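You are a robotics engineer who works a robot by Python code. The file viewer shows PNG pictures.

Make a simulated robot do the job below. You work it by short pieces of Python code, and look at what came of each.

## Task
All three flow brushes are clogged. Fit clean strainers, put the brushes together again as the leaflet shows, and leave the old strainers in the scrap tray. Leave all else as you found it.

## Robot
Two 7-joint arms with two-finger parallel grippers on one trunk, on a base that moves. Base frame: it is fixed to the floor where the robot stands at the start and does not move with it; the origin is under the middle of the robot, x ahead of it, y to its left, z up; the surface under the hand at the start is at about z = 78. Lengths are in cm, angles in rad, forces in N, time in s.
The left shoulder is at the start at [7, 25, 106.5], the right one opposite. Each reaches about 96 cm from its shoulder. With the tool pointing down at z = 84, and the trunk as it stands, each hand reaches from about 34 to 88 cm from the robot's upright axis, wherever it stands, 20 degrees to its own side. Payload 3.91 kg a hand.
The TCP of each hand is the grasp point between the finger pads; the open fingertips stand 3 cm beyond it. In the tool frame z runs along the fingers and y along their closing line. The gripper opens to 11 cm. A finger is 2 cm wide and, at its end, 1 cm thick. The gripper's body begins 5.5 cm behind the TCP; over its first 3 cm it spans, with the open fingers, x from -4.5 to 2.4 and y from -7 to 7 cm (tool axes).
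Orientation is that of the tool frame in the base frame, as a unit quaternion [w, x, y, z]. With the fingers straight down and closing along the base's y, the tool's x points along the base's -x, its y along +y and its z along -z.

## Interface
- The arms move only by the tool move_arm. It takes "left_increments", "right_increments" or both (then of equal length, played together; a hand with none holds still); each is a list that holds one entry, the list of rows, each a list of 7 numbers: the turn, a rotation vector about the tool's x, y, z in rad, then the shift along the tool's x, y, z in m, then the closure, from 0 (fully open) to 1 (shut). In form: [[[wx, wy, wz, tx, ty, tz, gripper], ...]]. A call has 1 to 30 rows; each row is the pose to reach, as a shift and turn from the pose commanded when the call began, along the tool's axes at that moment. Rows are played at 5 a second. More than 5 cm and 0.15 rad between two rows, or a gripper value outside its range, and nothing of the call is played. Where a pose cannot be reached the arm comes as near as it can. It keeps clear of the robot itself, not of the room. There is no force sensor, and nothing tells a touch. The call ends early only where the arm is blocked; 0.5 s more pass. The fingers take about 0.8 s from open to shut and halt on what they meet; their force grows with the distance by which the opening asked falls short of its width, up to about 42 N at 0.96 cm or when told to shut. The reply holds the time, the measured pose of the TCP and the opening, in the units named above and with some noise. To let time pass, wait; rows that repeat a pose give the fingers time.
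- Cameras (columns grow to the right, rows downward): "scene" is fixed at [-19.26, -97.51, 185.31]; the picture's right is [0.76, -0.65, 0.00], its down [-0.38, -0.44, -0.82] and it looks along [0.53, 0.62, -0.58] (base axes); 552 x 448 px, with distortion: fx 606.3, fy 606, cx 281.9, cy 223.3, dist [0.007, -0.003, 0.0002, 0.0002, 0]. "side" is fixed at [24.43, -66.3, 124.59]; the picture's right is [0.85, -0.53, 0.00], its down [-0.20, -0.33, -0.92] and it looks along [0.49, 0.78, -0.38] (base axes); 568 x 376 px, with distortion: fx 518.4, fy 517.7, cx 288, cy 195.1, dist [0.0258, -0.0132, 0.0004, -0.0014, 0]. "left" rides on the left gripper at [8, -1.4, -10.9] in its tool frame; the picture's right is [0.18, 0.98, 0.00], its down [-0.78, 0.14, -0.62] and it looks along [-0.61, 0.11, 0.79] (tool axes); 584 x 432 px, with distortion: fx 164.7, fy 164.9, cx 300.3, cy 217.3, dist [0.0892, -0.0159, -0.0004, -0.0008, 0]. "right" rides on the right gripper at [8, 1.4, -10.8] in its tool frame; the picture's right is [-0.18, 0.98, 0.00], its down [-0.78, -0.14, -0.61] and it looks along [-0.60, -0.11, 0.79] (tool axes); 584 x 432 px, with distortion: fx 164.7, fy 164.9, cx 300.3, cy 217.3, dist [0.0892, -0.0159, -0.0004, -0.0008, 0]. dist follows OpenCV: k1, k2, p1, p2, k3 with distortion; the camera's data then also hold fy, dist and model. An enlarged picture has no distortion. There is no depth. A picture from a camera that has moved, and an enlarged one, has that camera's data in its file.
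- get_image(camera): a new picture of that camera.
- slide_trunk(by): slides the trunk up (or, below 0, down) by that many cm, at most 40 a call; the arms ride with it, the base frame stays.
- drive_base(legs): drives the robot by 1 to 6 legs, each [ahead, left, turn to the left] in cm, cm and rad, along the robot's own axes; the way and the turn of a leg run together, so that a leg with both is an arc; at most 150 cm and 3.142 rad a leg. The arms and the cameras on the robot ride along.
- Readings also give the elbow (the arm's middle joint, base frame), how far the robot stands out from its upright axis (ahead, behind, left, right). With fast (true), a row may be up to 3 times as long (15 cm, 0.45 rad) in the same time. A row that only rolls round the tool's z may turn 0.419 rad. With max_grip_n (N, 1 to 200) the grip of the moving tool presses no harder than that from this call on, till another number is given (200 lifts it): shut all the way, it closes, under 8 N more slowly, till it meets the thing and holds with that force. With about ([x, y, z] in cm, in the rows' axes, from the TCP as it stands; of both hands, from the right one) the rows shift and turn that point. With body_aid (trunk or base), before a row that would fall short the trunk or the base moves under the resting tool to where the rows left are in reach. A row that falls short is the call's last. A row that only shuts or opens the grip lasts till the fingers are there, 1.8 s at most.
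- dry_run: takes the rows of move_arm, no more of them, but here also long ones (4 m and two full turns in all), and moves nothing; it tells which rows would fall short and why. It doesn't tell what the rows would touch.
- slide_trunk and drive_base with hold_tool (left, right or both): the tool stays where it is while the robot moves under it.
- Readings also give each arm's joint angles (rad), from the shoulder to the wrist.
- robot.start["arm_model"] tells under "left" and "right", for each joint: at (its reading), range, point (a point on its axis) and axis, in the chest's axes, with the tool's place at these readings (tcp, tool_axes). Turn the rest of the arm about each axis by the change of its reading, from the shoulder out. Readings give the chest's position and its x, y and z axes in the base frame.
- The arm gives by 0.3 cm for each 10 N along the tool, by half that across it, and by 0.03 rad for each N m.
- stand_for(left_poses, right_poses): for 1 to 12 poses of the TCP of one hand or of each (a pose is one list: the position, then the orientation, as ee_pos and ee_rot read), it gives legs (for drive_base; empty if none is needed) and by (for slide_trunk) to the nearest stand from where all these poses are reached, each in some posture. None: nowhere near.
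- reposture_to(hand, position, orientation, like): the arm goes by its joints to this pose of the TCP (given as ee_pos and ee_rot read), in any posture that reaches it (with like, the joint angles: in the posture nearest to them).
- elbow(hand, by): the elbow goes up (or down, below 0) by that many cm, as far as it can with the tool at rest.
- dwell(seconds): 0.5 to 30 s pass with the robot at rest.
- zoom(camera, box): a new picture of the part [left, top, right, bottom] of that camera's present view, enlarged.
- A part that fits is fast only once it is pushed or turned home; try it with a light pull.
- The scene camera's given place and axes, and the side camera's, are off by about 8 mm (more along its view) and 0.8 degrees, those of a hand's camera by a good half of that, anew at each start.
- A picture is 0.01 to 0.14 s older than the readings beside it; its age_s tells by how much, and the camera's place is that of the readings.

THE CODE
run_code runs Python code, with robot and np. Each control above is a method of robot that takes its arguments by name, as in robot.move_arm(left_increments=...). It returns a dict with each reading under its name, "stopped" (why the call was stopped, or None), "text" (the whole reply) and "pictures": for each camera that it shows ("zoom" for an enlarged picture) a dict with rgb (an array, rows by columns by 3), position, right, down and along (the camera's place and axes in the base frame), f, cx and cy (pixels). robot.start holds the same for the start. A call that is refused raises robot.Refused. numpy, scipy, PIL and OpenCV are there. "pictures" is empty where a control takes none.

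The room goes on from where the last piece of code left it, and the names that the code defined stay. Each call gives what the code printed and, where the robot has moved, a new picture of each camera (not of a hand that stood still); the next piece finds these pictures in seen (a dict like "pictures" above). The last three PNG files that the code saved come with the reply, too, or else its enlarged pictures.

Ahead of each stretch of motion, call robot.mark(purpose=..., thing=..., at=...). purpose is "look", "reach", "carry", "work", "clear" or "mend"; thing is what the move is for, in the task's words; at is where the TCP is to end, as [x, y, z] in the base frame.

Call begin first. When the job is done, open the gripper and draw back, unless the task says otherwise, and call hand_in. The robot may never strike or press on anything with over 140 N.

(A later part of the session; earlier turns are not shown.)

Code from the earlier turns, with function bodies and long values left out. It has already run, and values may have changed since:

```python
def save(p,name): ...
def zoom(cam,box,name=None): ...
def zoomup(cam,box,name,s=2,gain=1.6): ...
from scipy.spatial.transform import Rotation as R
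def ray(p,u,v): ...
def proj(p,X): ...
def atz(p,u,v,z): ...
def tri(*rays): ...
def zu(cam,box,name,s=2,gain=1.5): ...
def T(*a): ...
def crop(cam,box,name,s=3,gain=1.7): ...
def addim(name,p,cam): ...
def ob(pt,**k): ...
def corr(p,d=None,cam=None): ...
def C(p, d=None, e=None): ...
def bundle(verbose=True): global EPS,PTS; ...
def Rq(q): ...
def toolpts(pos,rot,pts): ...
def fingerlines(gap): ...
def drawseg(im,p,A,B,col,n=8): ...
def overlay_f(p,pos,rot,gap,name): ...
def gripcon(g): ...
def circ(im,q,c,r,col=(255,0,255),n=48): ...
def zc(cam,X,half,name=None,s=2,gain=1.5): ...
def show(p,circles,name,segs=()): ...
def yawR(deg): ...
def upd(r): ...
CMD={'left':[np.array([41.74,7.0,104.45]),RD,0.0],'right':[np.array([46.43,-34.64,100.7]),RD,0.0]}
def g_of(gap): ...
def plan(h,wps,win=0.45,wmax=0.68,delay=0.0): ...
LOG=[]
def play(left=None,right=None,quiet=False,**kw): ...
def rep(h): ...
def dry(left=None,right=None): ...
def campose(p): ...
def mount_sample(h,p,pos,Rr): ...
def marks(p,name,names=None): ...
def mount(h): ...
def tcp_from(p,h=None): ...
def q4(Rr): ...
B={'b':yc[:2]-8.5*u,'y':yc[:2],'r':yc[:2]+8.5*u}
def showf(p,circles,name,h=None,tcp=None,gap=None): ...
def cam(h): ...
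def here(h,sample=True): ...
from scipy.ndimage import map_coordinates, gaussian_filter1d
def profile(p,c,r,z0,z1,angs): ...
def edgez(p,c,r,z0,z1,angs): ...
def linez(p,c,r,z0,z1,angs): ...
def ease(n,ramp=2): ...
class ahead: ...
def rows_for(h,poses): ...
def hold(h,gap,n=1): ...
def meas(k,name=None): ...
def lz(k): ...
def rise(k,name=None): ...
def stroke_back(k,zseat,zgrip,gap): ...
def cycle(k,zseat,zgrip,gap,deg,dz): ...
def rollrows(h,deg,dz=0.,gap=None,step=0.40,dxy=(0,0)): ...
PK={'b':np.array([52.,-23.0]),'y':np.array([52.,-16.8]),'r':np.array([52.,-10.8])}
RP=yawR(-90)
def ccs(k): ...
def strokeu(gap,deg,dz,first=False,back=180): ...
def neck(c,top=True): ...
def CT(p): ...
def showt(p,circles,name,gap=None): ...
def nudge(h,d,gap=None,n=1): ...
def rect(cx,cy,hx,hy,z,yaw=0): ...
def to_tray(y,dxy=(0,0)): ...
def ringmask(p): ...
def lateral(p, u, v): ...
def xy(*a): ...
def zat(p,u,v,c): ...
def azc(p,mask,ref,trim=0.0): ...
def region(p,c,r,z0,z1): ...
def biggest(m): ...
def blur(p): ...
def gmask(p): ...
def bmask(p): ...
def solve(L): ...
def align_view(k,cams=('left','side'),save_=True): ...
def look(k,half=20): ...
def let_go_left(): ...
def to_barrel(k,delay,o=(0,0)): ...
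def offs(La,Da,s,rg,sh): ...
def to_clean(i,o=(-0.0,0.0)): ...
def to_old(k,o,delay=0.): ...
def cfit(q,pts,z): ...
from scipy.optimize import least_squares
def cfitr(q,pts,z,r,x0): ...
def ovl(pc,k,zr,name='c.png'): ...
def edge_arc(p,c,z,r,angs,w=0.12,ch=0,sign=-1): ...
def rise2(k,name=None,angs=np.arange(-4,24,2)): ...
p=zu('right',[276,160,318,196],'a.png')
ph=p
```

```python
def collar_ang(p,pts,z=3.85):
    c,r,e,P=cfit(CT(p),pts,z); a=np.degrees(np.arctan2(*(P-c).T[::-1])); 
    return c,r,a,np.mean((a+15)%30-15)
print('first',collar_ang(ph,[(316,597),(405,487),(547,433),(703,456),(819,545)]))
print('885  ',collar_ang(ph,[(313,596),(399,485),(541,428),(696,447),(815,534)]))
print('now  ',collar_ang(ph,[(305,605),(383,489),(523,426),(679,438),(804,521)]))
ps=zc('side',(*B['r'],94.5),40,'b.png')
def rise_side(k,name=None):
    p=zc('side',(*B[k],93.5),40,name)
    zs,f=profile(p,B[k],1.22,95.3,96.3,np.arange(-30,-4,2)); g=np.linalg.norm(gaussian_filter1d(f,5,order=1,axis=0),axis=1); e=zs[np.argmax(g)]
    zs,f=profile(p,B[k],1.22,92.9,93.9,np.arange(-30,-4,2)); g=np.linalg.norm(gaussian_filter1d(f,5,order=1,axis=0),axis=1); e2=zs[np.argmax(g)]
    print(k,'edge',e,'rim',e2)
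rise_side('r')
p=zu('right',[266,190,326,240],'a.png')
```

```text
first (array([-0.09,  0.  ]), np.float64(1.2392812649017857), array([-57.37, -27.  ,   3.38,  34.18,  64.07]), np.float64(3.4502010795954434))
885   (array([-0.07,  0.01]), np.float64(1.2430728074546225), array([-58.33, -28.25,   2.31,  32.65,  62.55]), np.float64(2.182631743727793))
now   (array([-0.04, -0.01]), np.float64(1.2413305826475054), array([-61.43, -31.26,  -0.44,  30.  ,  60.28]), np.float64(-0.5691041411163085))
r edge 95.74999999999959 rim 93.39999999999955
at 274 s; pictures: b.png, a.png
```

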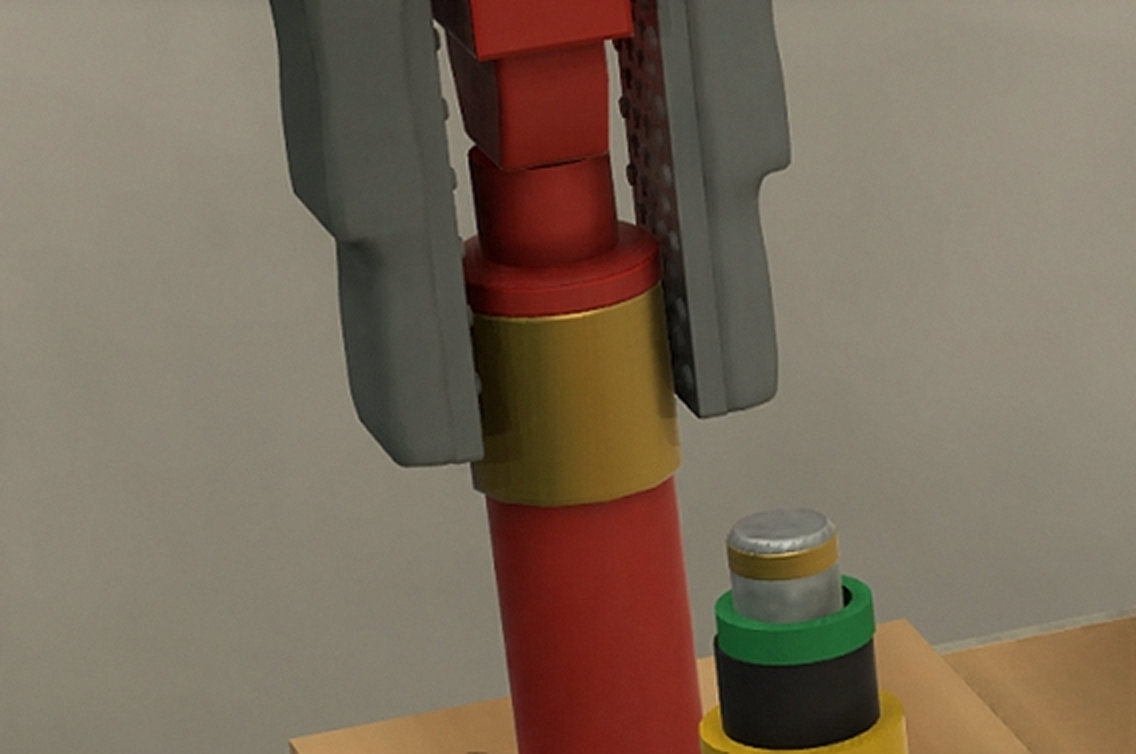

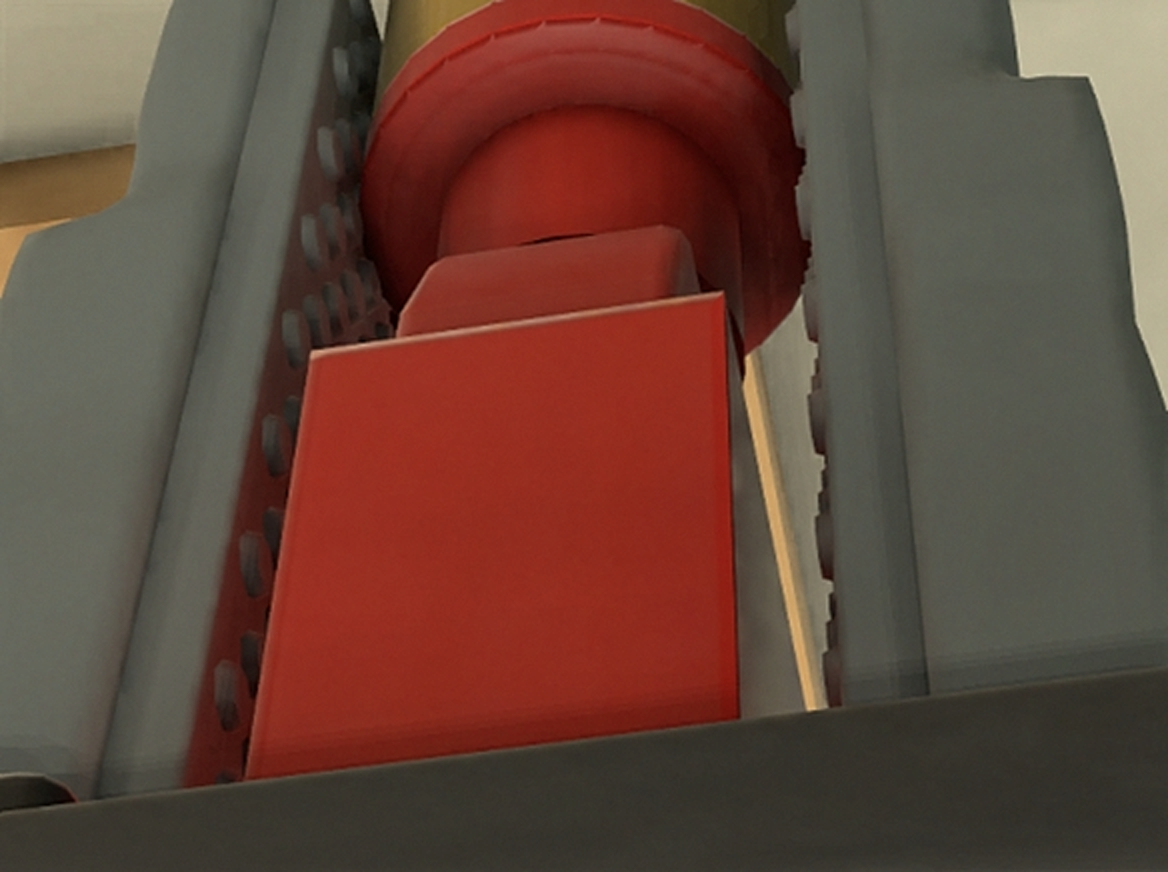

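```python
P=rollrows('right',-6,step=0.06); print(len(P)); dry(right=P)
play(right=P)
p=zu('right',[276,160,318,196],'a.png'); p['cam']='right'; ph=p
here('right'); rise_side('r')
def verts(p,c0=(-0.05,0),z=3.85):
    """fit a 12-gon to the brass rim seen by the hand camera"""
    q=CT(p); im=p['rgb'].astype(float); f=im[...,1]-0.45*im[...,0]   # brass high, red low
    return None
print([l for l in LOG[-1].split('\n') if 'allow' in l])
```

```text
2
2 rows: every row is in reach
right pos [46.29 15.28 97.22] minus cmd [-0.24  0.06  0.09] rot err deg [-0.01 -0.16  0.54] gap 2.37 q [ 2.34 -0.17 -2.1   1.59 -0.7   1.06  3.  ] elbow [ 35.76 -16.52 132.86]
right cam tcp [46.45 15.28 97.14] minus cmd [-0.08  0.06  0.01] rot err [-0.02 -0.22  0.7 ] gap 2.37
r edge 95.70499999999963 rim 93.35499999999959
["right joints allow a turn about the tool's z of: [0.0, -6.283]"]
at 275 s; pictures: scene, right, side, a.png
```

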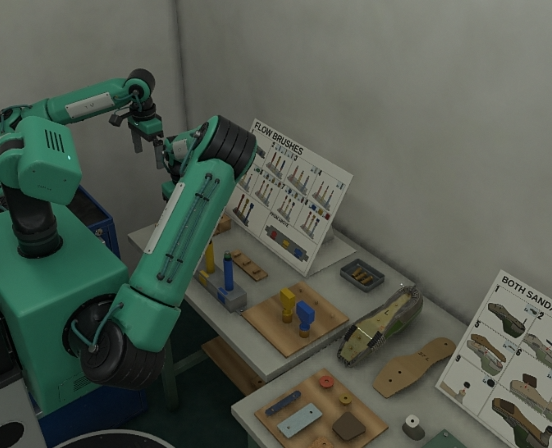

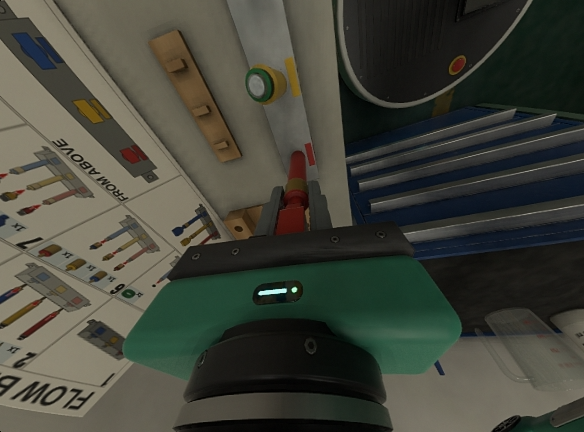

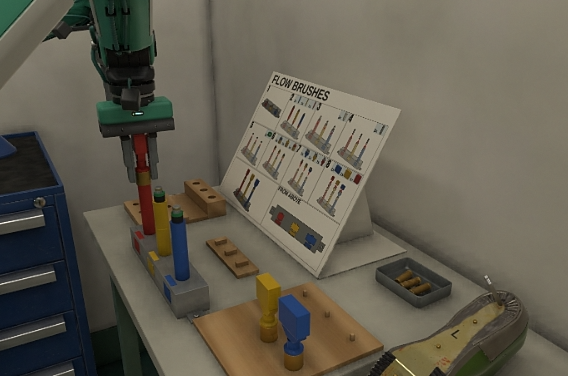

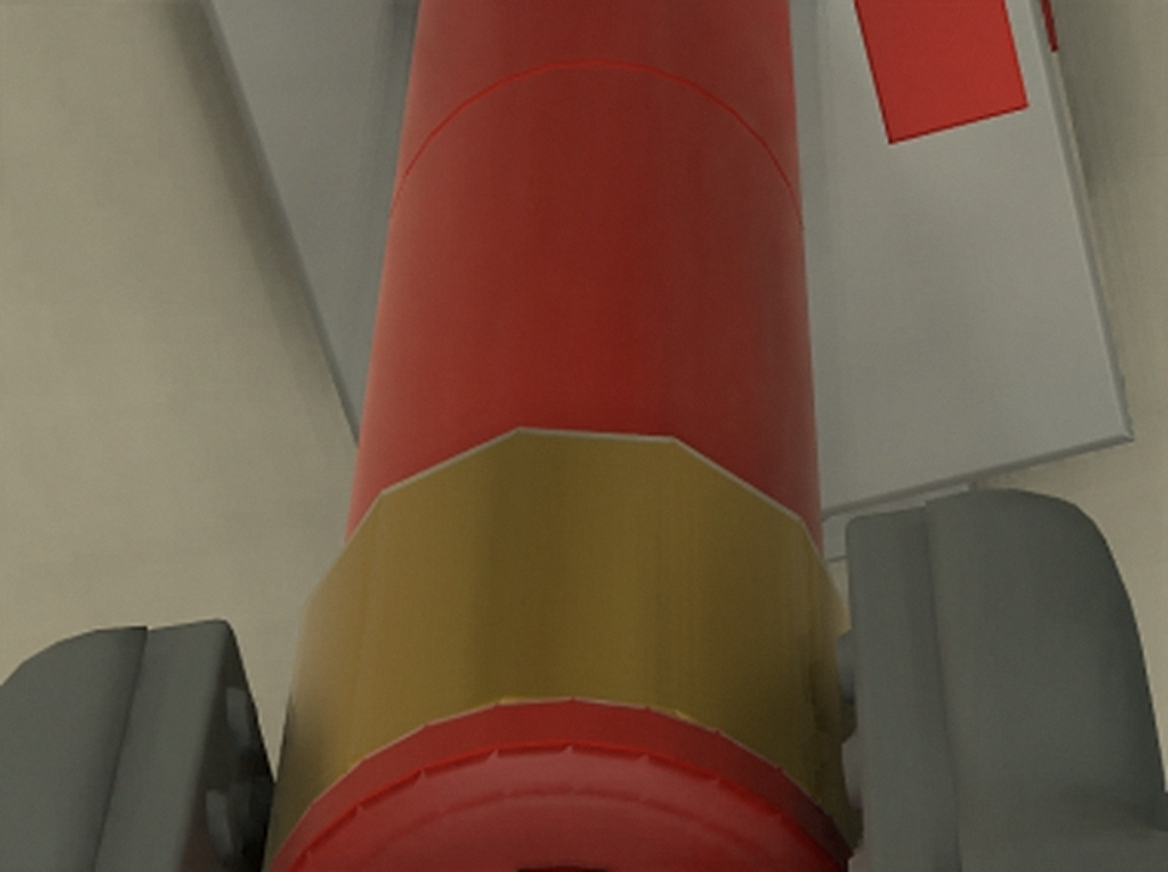

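```python
with ahead('right') as a:
    a.add(hold('right',4.4)); a.add(rollrows('right',182)); a.add(hold('right',0))
play(right=a.rows)
p0=zu('right',[276,160,318,196],'a.png'); p0['cam']='right'
here('right'); rise2('r')
play(right=rollrows('right',-8,step=0.06))
p=zu('right',[276,160,318,196],'b.png'); p['cam']='right'; ph=p
here('right'); rise2('r','c.png')
```

```text
right pos [46.3  15.32 97.28] minus cmd [-0.23  0.1   0.15] rot err deg [-0.17 -0.15  0.16] gap 2.37 q [ 1.93 -0.03 -1.69  1.59 -1.21  1.44  0.11] elbow [ 44.41 -21.66 120.62]
right cam tcp [46.38 15.   97.16] minus cmd [-0.15 -0.22  0.03] rot err [-0.22  0.06  0.09] gap 2.37
r edge 95.615 line 88.745 rise 0.02
right pos [46.45 15.2  97.22] minus cmd [-0.08 -0.02  0.09] rot err deg [-0.05  0.25  0.03] gap 2.37 q [ 1.94 -0.03 -1.7   1.59 -1.2   1.43  0.24] elbow [ 44.55 -21.88 120.94]
right cam tcp [46.56 15.09 97.17] minus cmd [ 0.03 -0.13  0.04] rot err [-0.14  0.29  0.26] gap 2.37
r edge 95.64 line 88.775 rise 0.015
at 280 s; pictures: scene, right, side, a.png, b.png, c.png
```

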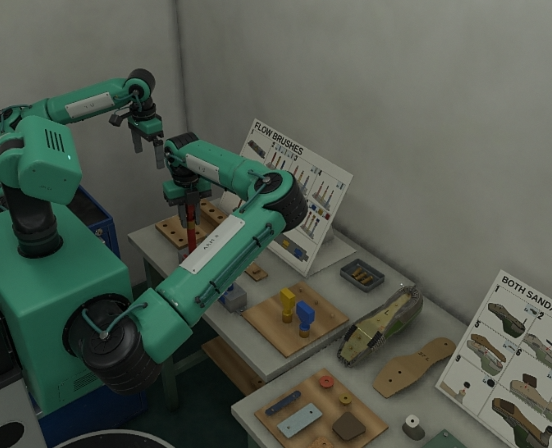

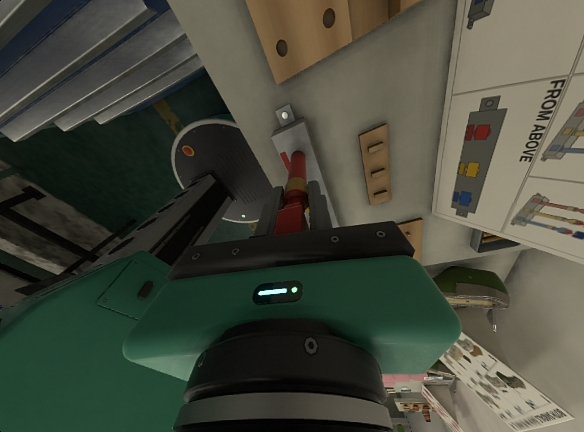

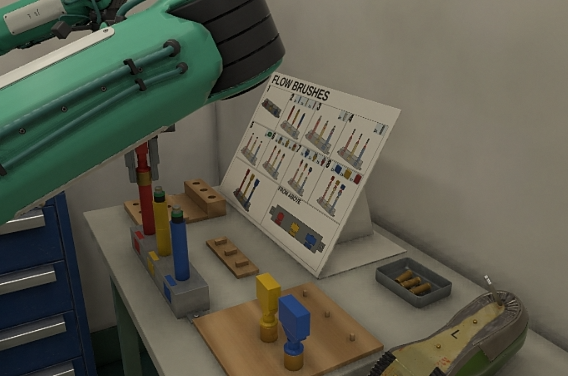

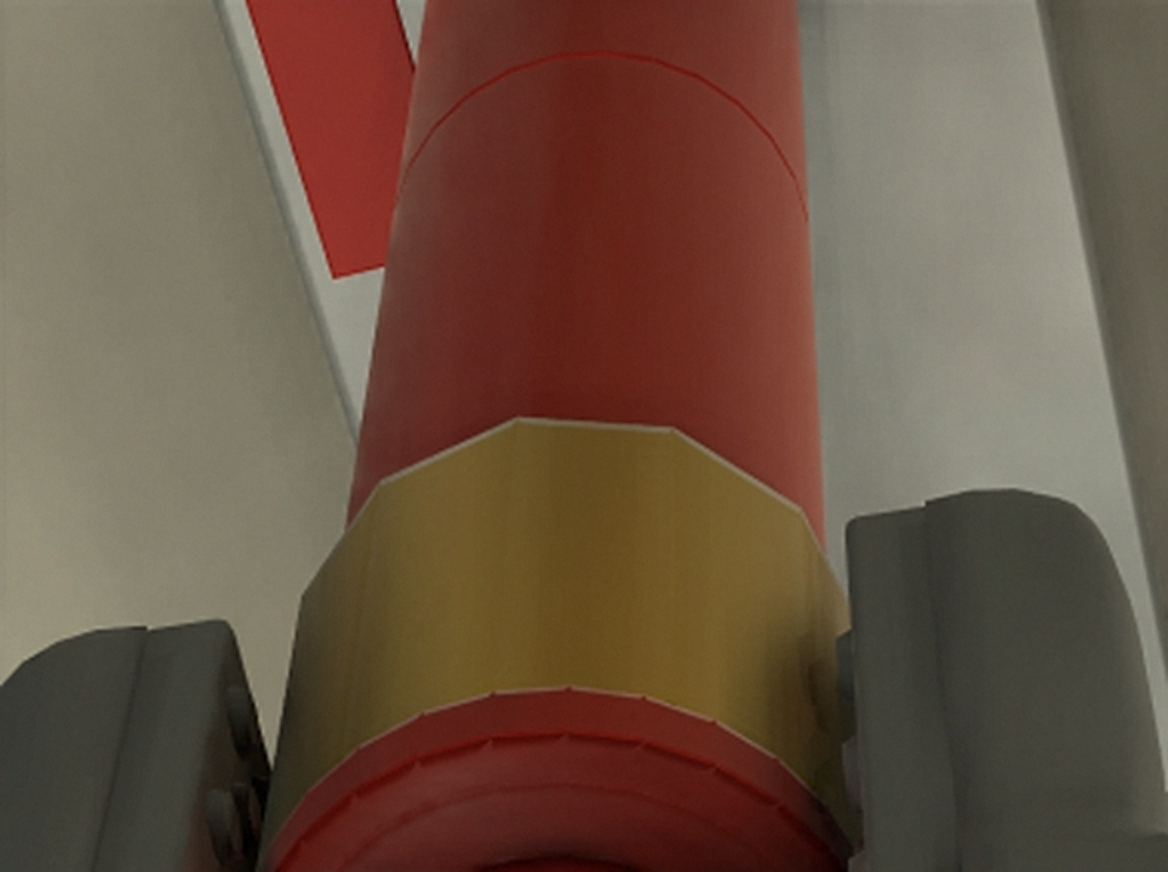

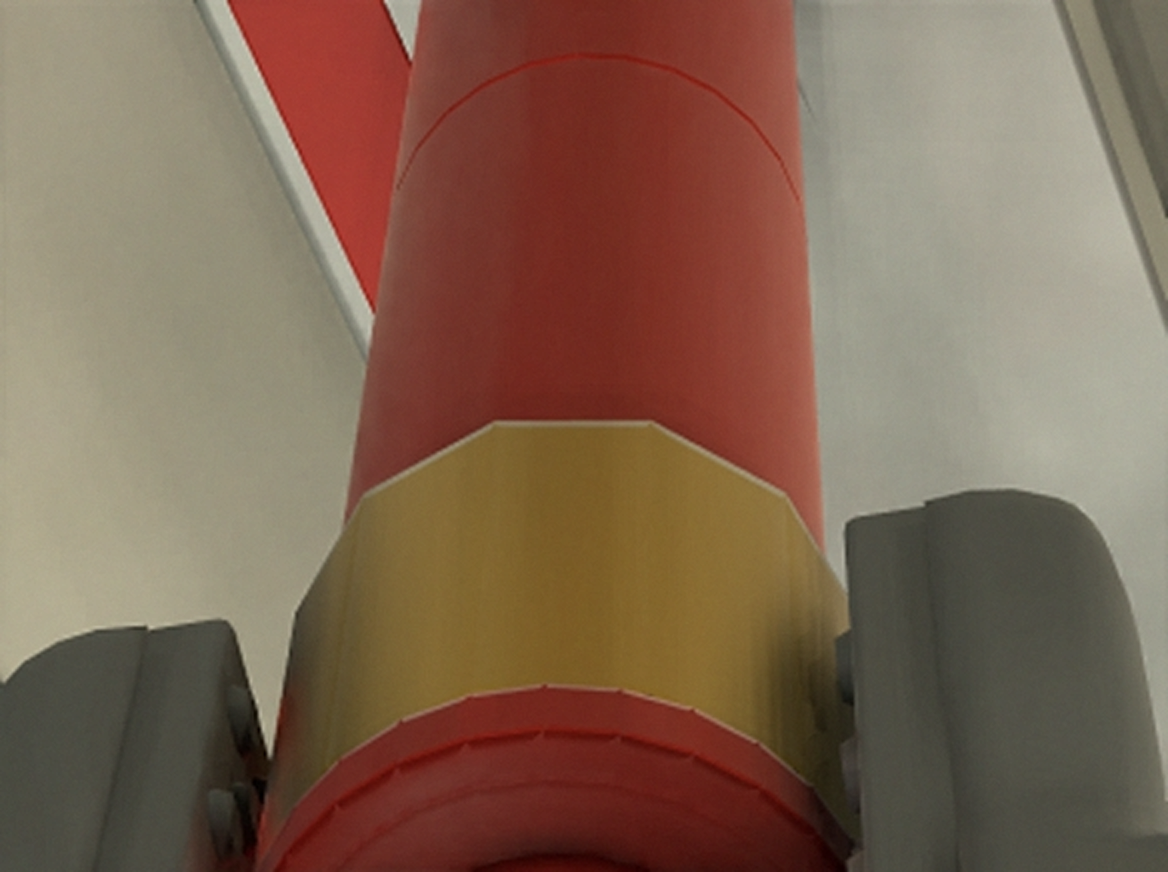

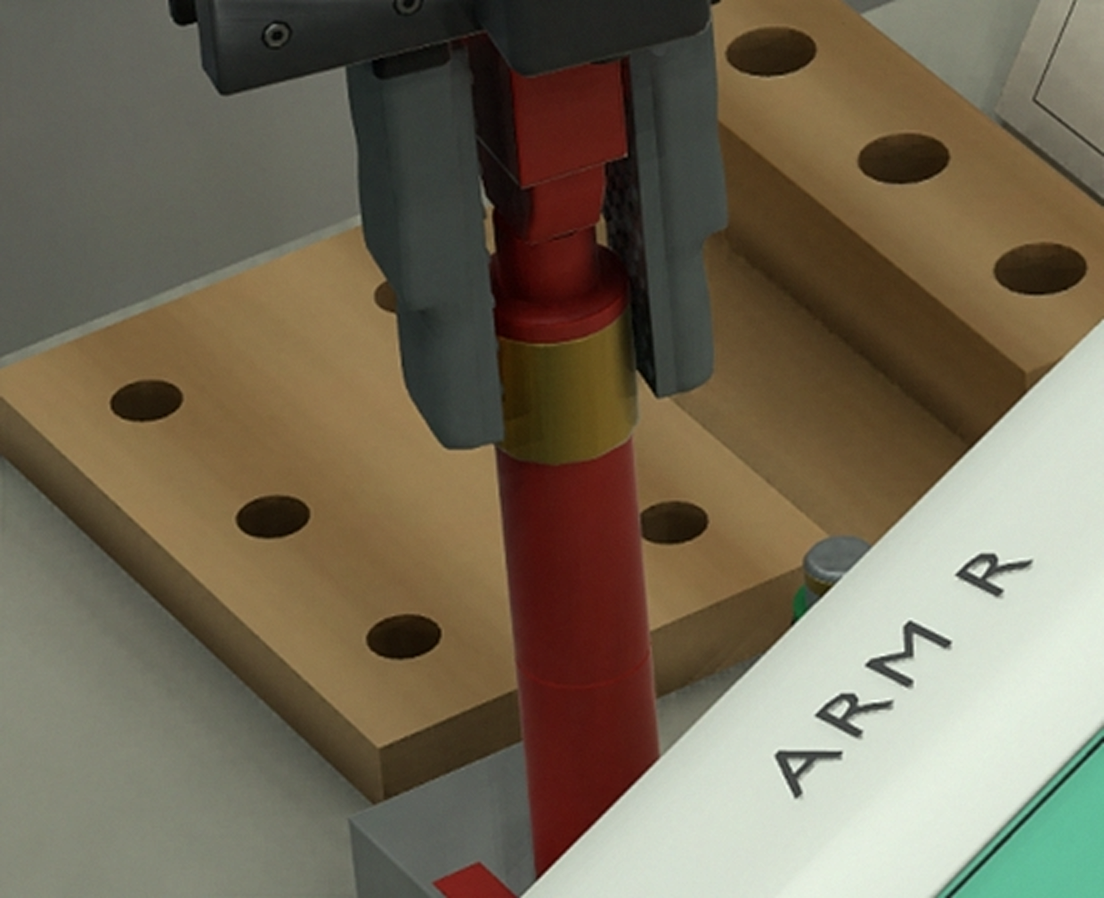

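```python
def line_phase(p,z=8.43,c0=(-0.05,0),Ns=(16,20,24,28,32),w=0.3):
    q=CT(p); im=p['rgb'].astype(float); from scipy.ndimage import gaussian_filter
    ch=im[...,0]-im[...,1]*1.0 if LINECH=='r' else im.sum(2)
    rs=np.arange(1.1-w,1.1+w,0.001); angs=np.radians(np.arange(-50,60,0.5)); out=[]
    for a in angs:
        P=np.stack([c0[0]+rs*np.cos(a),c0[1]+rs*np.sin(a),0*rs+z],1); uv=proj(q,P)
        f=map_coordinates(ch,[uv[:,1],uv[:,0]],order=3,prefilter=False)
        g=np.abs(gaussian_filter1d(f,10)-gaussian_filter1d(f,35)); g[:40]=0; g[-40:]=0
        out.append(rs[np.argmax(g)])
    out=np.array(out); ok=np.ones(len(out),bool); res={}
    for N in Ns:
        A=np.c_[np.ones(len(angs)),np.cos(angs),np.sin(angs),np.cos(2*angs),np.sin(2*angs),np.cos(N*angs),np.sin(N*angs)]
        ok=np.ones(len(out),bool)
        for it in range(5):
            s=np.linalg.lstsq(A[ok],out[ok],rcond=None)[0]; e=out-A@s; ok=np.abs(e)<max(2.5*np.std(e[ok]),0.004)
        res[N]=(round(float(np.hypot(*s[-2:])),4),round(float(np.degrees(np.arctan2(s[-1],s[-2]))/N),2),round(float(np.std(e[ok])),4),int(ok.sum()))
    return res
LINECH='r'
print(line_phase(p0)); print(line_phase(ph))
print(collar_ang(p0,[(302,596),(381,483),(518,417),(673,428),(802,509)])[3],collar_ang(ph,[(297,610),(363,494),(494,421),(652,421),(784,492)])[3])
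```

```text
{16: (0.0014, 1.03, 0.003, 191), 20: (0.0009, -6.48, 0.003, 191), 24: (0.0007, 4.41, 0.003, 190), 28: (0.0025, -0.66, 0.0025, 188), 32: (0.0006, -1.12, 0.0027, 186)}
{16: (0.0016, 0.37, 0.0033, 187), 20: (0.0009, -7.71, 0.0033, 186), 24: (0.0004, 2.9, 0.0034, 187), 28: (0.0026, 3.93, 0.0024, 182), 32: (0.0012, -5.08, 0.0033, 187)}
-1.1630123515595199 -5.202538407629194
at 280 s; pictures: none, as the robot has not moved
```

```python
play(right=rollrows('right',-5,step=0.06))
p=zu('right',[276,160,318,196],'b.png'); p['cam']='right'; ph=p
here('right'); print(line_phase(ph,Ns=(28,)))
def collar_phase(p,z=3.85,c0=(-0.03,0)):
    """fit a 12-gon to the lower rim of the brass collar (hand camera); returns centre, radius, phase"""
    q=CT(p); im=p['rgb'].astype(float); rs=np.arange(1.0,1.42,0.002); angs=np.radians(np.arange(-42,50,1.0)); pts=[]
    for a in angs:
        P=np.stack([c0[0]+rs*np.cos(a),c0[1]+rs*np.sin(a),0*rs+z],1); uv=proj(q,P)
        f=map_coordinates(im[...,2],[uv[:,1],uv[:,0]],order=1)   # pale bevel line on the rim
        g=gaussian_filter1d(f,3)-gaussian_filter1d(f,14); g[:10]=0; g[-10:]=0
        r=rs[np.argmax(g)]; pts.append([c0[0]+r*np.cos(a),c0[1]+r*np.sin(a)])
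    pts=np.array(pts)
    def res(x):
        d=pts-x[:2]; a=np.arctan2(d[:,1],d[:,0])-x[2]; a=(a%(np.pi/6))-np.pi/12
        return np.linalg.norm(d,axis=1)*np.cos(a)-1.24*np.cos(np.pi/12)
    best=min((least_squares(res,[*c0,np.radians(a0)],loss='soft_l1',f_scale=0.005) for a0 in(-10,0,10)),key=lambda s:s.cost)
    return best.x[:2].round(3),round((np.degrees(best.x[2])+15)%30-15,2),round(float(np.median(np.abs(best.fun))),4)
print(collar_phase(p0),collar_phase(ph))
p=zu('right',[266,190,326,240],'a.png')
```

```text
right pos [46.41 15.23 97.22] minus cmd [-0.12  0.01  0.09] rot err deg [-0.13  0.19  0.36] gap 2.35 q [ 1.95 -0.04 -1.71  1.59 -1.19  1.42  0.33] elbow [ 44.04 -21.75 121.03]
right cam tcp [46.46 15.15 97.1 ] minus cmd [-0.07 -0.07 -0.03] rot err [-0.12  0.17  0.24] gap 2.35
{28: (0.0028, -0.51, 0.0028, 189)}
(array([-0.01, -0.01]), np.float64(-1.3), 0.0018) (array([-0.04, -0.01]), np.float64(-10.52), 0.0008)
at 281 s; pictures: scene, right, side, b.png, a.png
```

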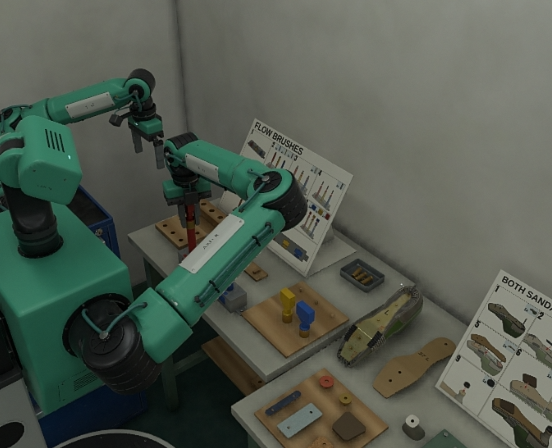

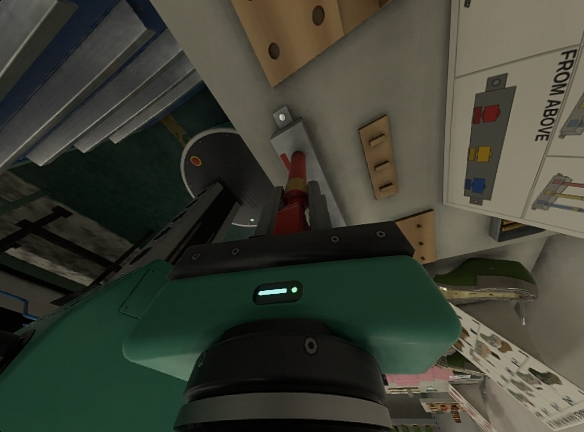

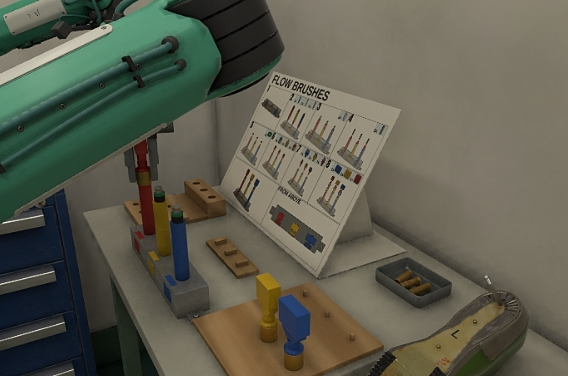

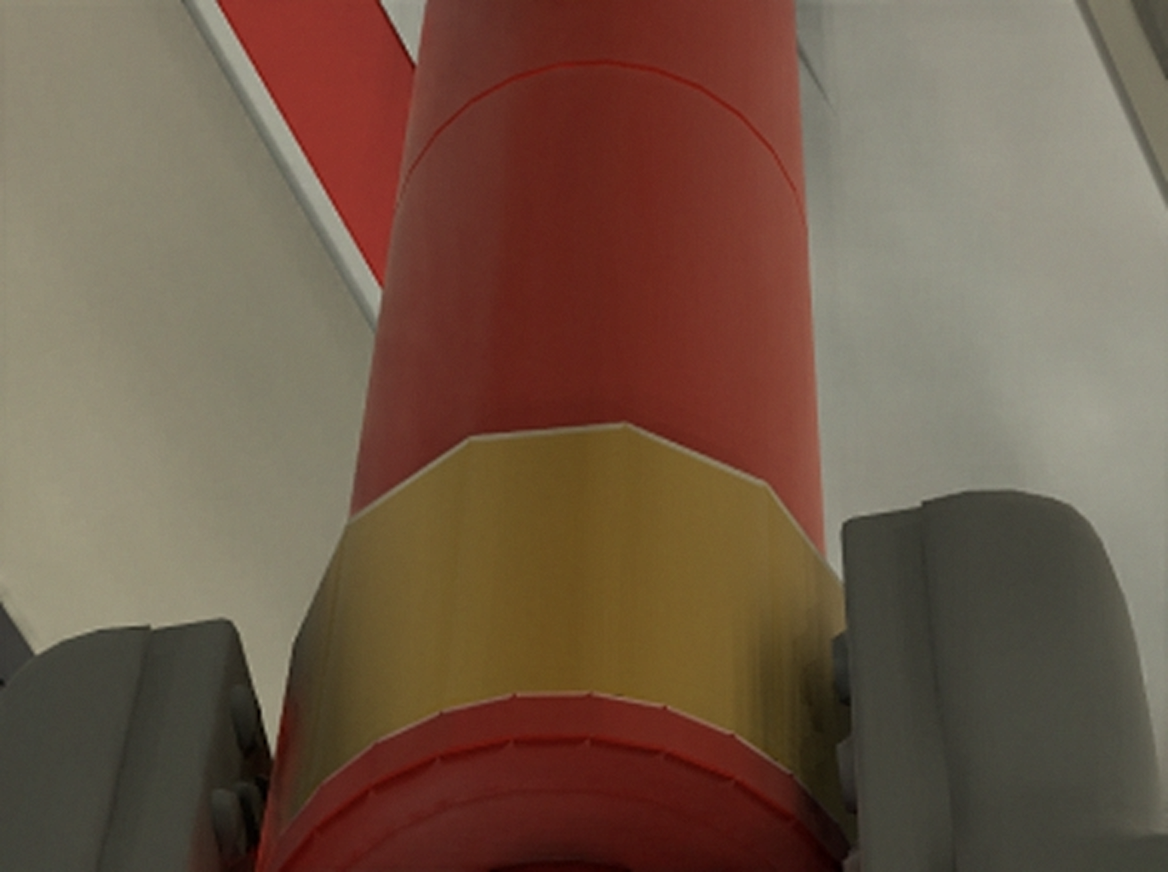

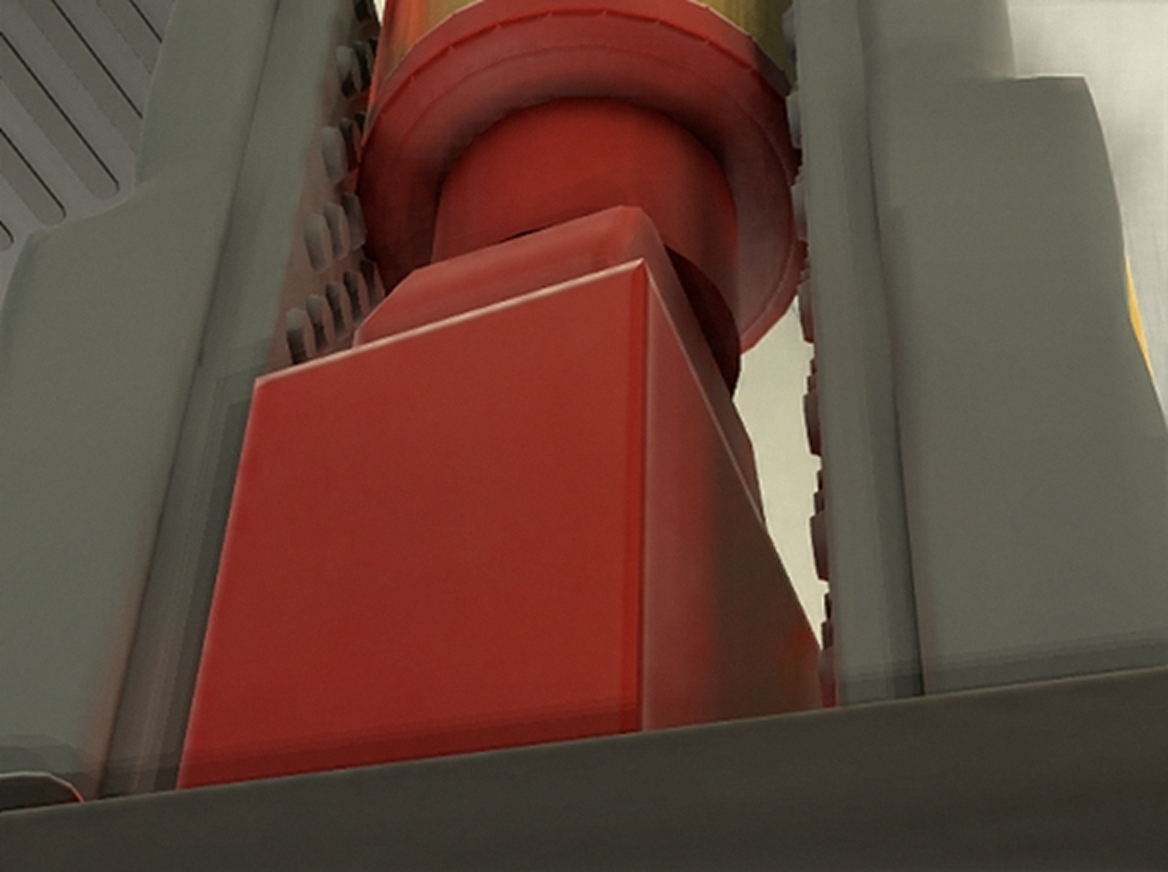

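```python
robot.mark(purpose='work',thing='light pull on the red collar',at=[46.53,15.22,97.7])
p0_,R0_,g0_=CMD['right']
P=[(p0_+np.array([0,0,0.55*k]),R0_*R.from_rotvec([0,0,-np.radians(4)*k]),g0_) for k in (0.3,0.7,1.0)]
play(right=P)
print('line',lz('r')[0]); pc=zc('scene',(*B['r'],92.5),50,'c.png')
```

```text
right pos [46.37 15.32 97.78] minus cmd [-0.16  0.1   0.1 ] rot err deg [-0.16  0.02 -0.11] gap 2.36 q [ 1.95 -0.04 -1.7   1.59 -1.19  1.44  0.26] elbow [ 44.05 -21.46 121.59]
line 89.389999999999
at 281 s; pictures: scene, right, side, c.png
```

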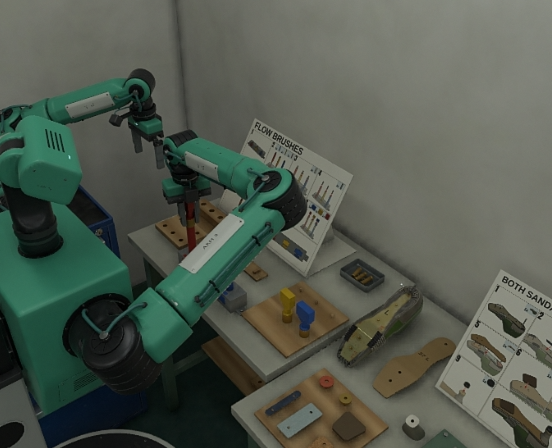

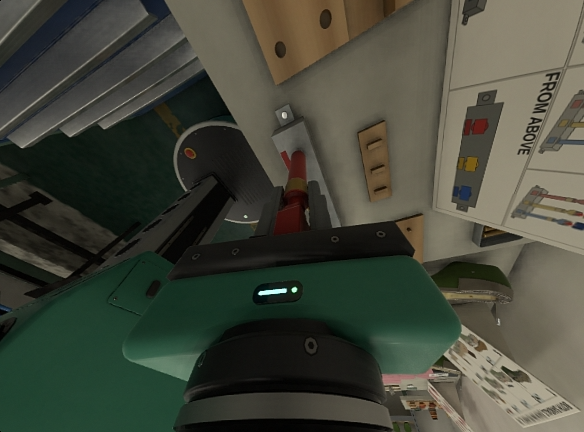

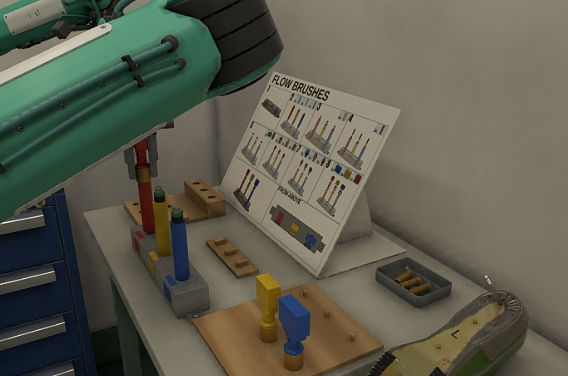

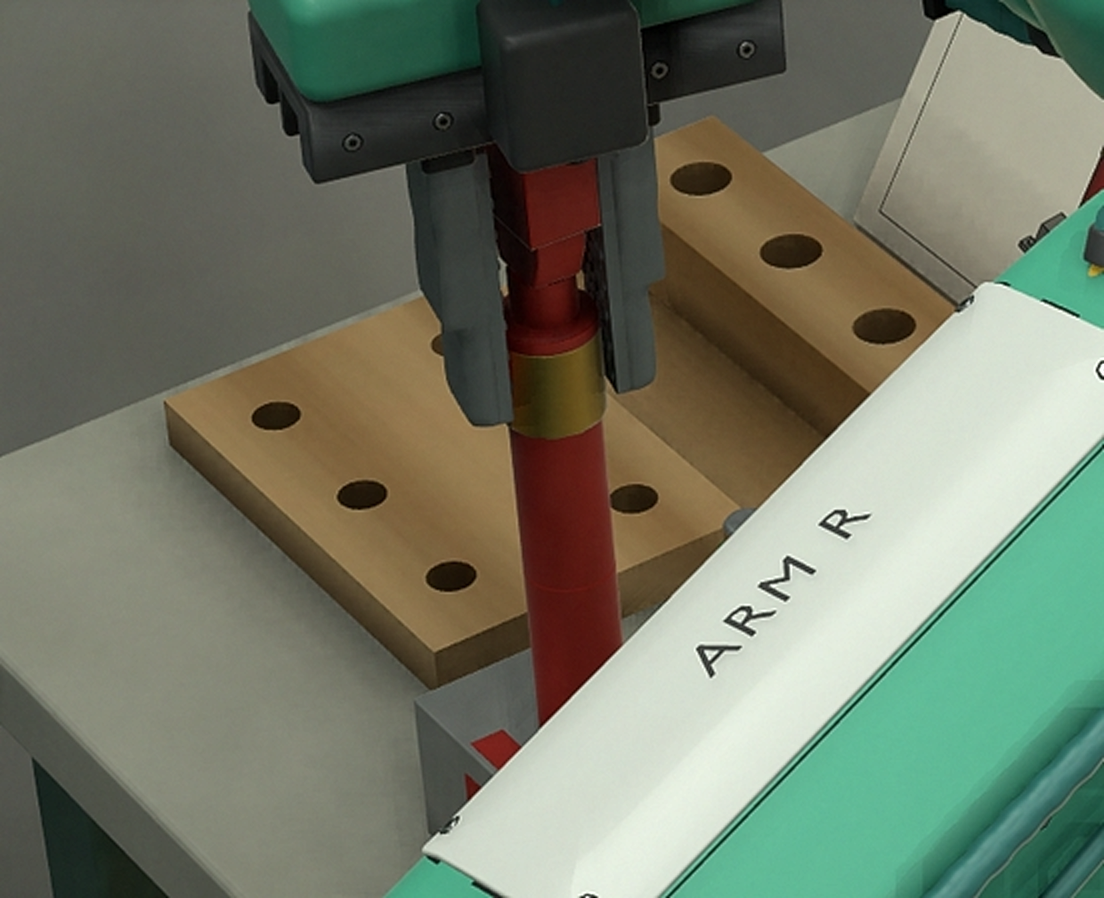

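```python
ps=zc('side',(51.9,-19.5,83.5),45); pc=zc('scene',(51.9,-19.5,83.5),34)
for p,nm in((ps,'a.png'),(pc,'c.png')):
    im=p['rgb'].copy(); q=C(p)
    for k in 'yb':
        c=(51.87,PK[k][1]); circ(im,q,(*c,80.6),1.24); circ(im,q,(*c,82.88),1.22)
    save(im,nm)
```

```text
at 281 s; pictures: a.png, c.png
```

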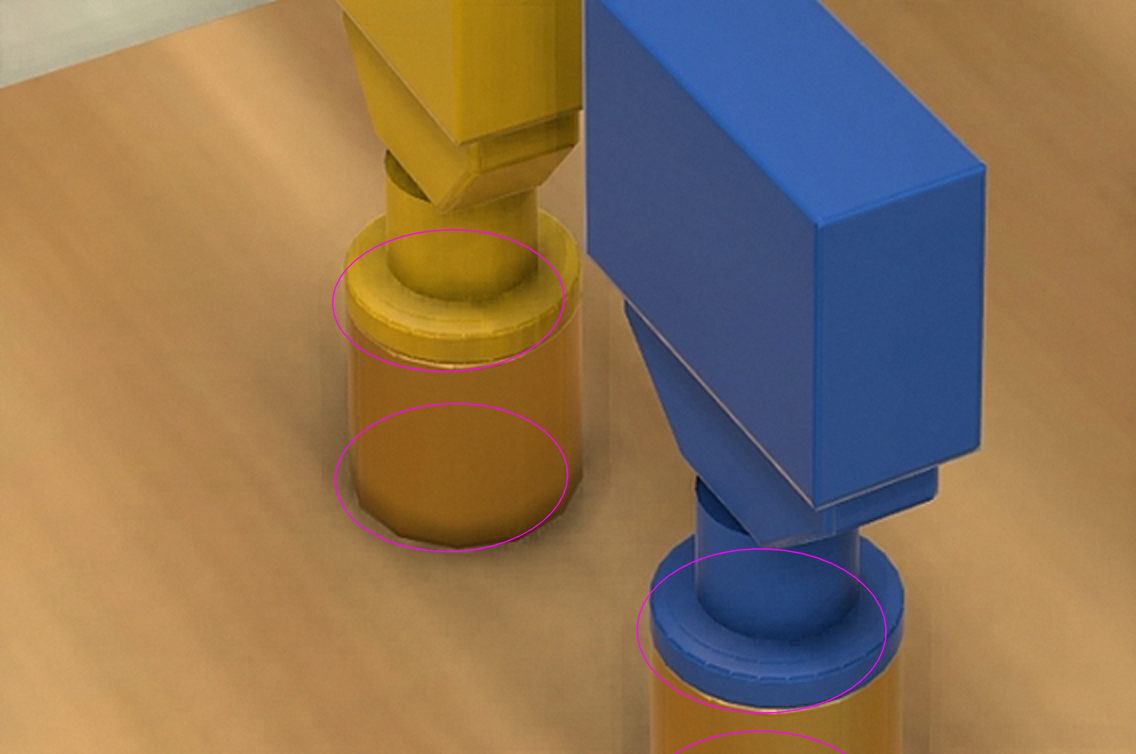

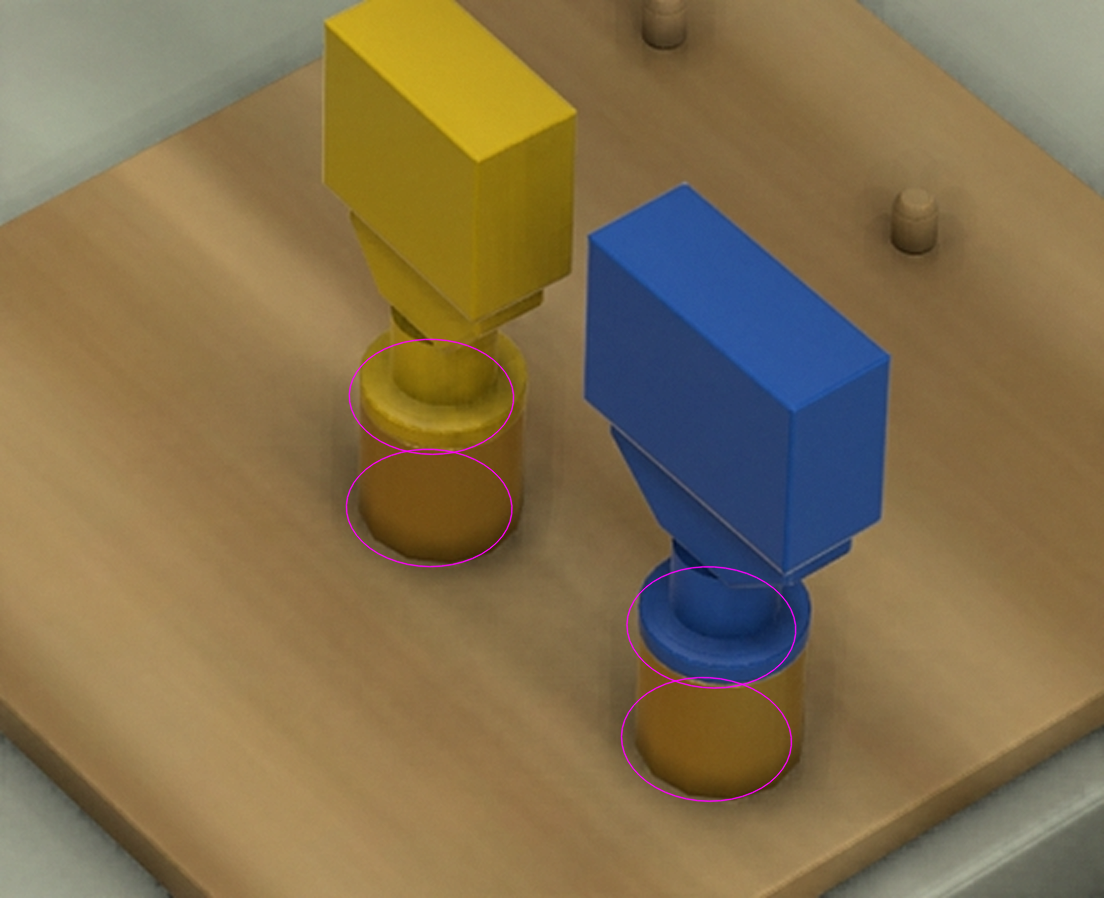

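```python
robot.mark(purpose='clear',thing='red brush',at=[46.53,15.22,101])
with ahead('right') as a:
    a.add(nudge('right',(0,0,-0.58),None,2)); a.add(hold('right',4.6))
    a.add(plan('right',[((46.53,15.22,100.8),RP,None,10)],win=0.3)[:-1])
play(right=a.rows,quiet=True)
robot.mark(purpose='reach',thing='yellow collar with head and cap',at=[51.98,-16.8,84.42])
P=plan('right',[((46.6,11.5,101.5),RP,None,14),((51.98,-15,99),None,None,22),((51.98,-16.8,93.5),None,3.8,16),((51.98,-16.8,86),None,None,14),((51.98,-16.8,84.42),None,None,6)])
dry(right=P); play(right=P)
here('right'); print('red line',lz('r')[0])
p=zu('right',[276,160,318,196],'a.png'); p['cam']='right'; ph=p
print(collar_phase(ph))
pc=zc('scene',(*B['r'],94),60,'c.png')
```

```text
16 rows: every row is in reach
right pos [ 51.94 -16.72  84.33] minus cmd [-0.04  0.08 -0.09] rot err deg [-0.    0.16 -0.16] gap 3.86 q [ 1.74  0.73 -1.85  1.99 -1.53  1.36 -0.34] elbow [ 37.59 -50.51 111.07]
right cam tcp [ 51.93 -16.89  84.35] minus cmd [-0.05 -0.09 -0.07] rot err [ 0.04  0.16 -0.05] gap 3.86
red line 88.74999999999959
(array([-0.13, -0.07]), np.float64(3.66), 0.0036)
at 287 s; pictures: scene, right, side, a.png, c.png
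```

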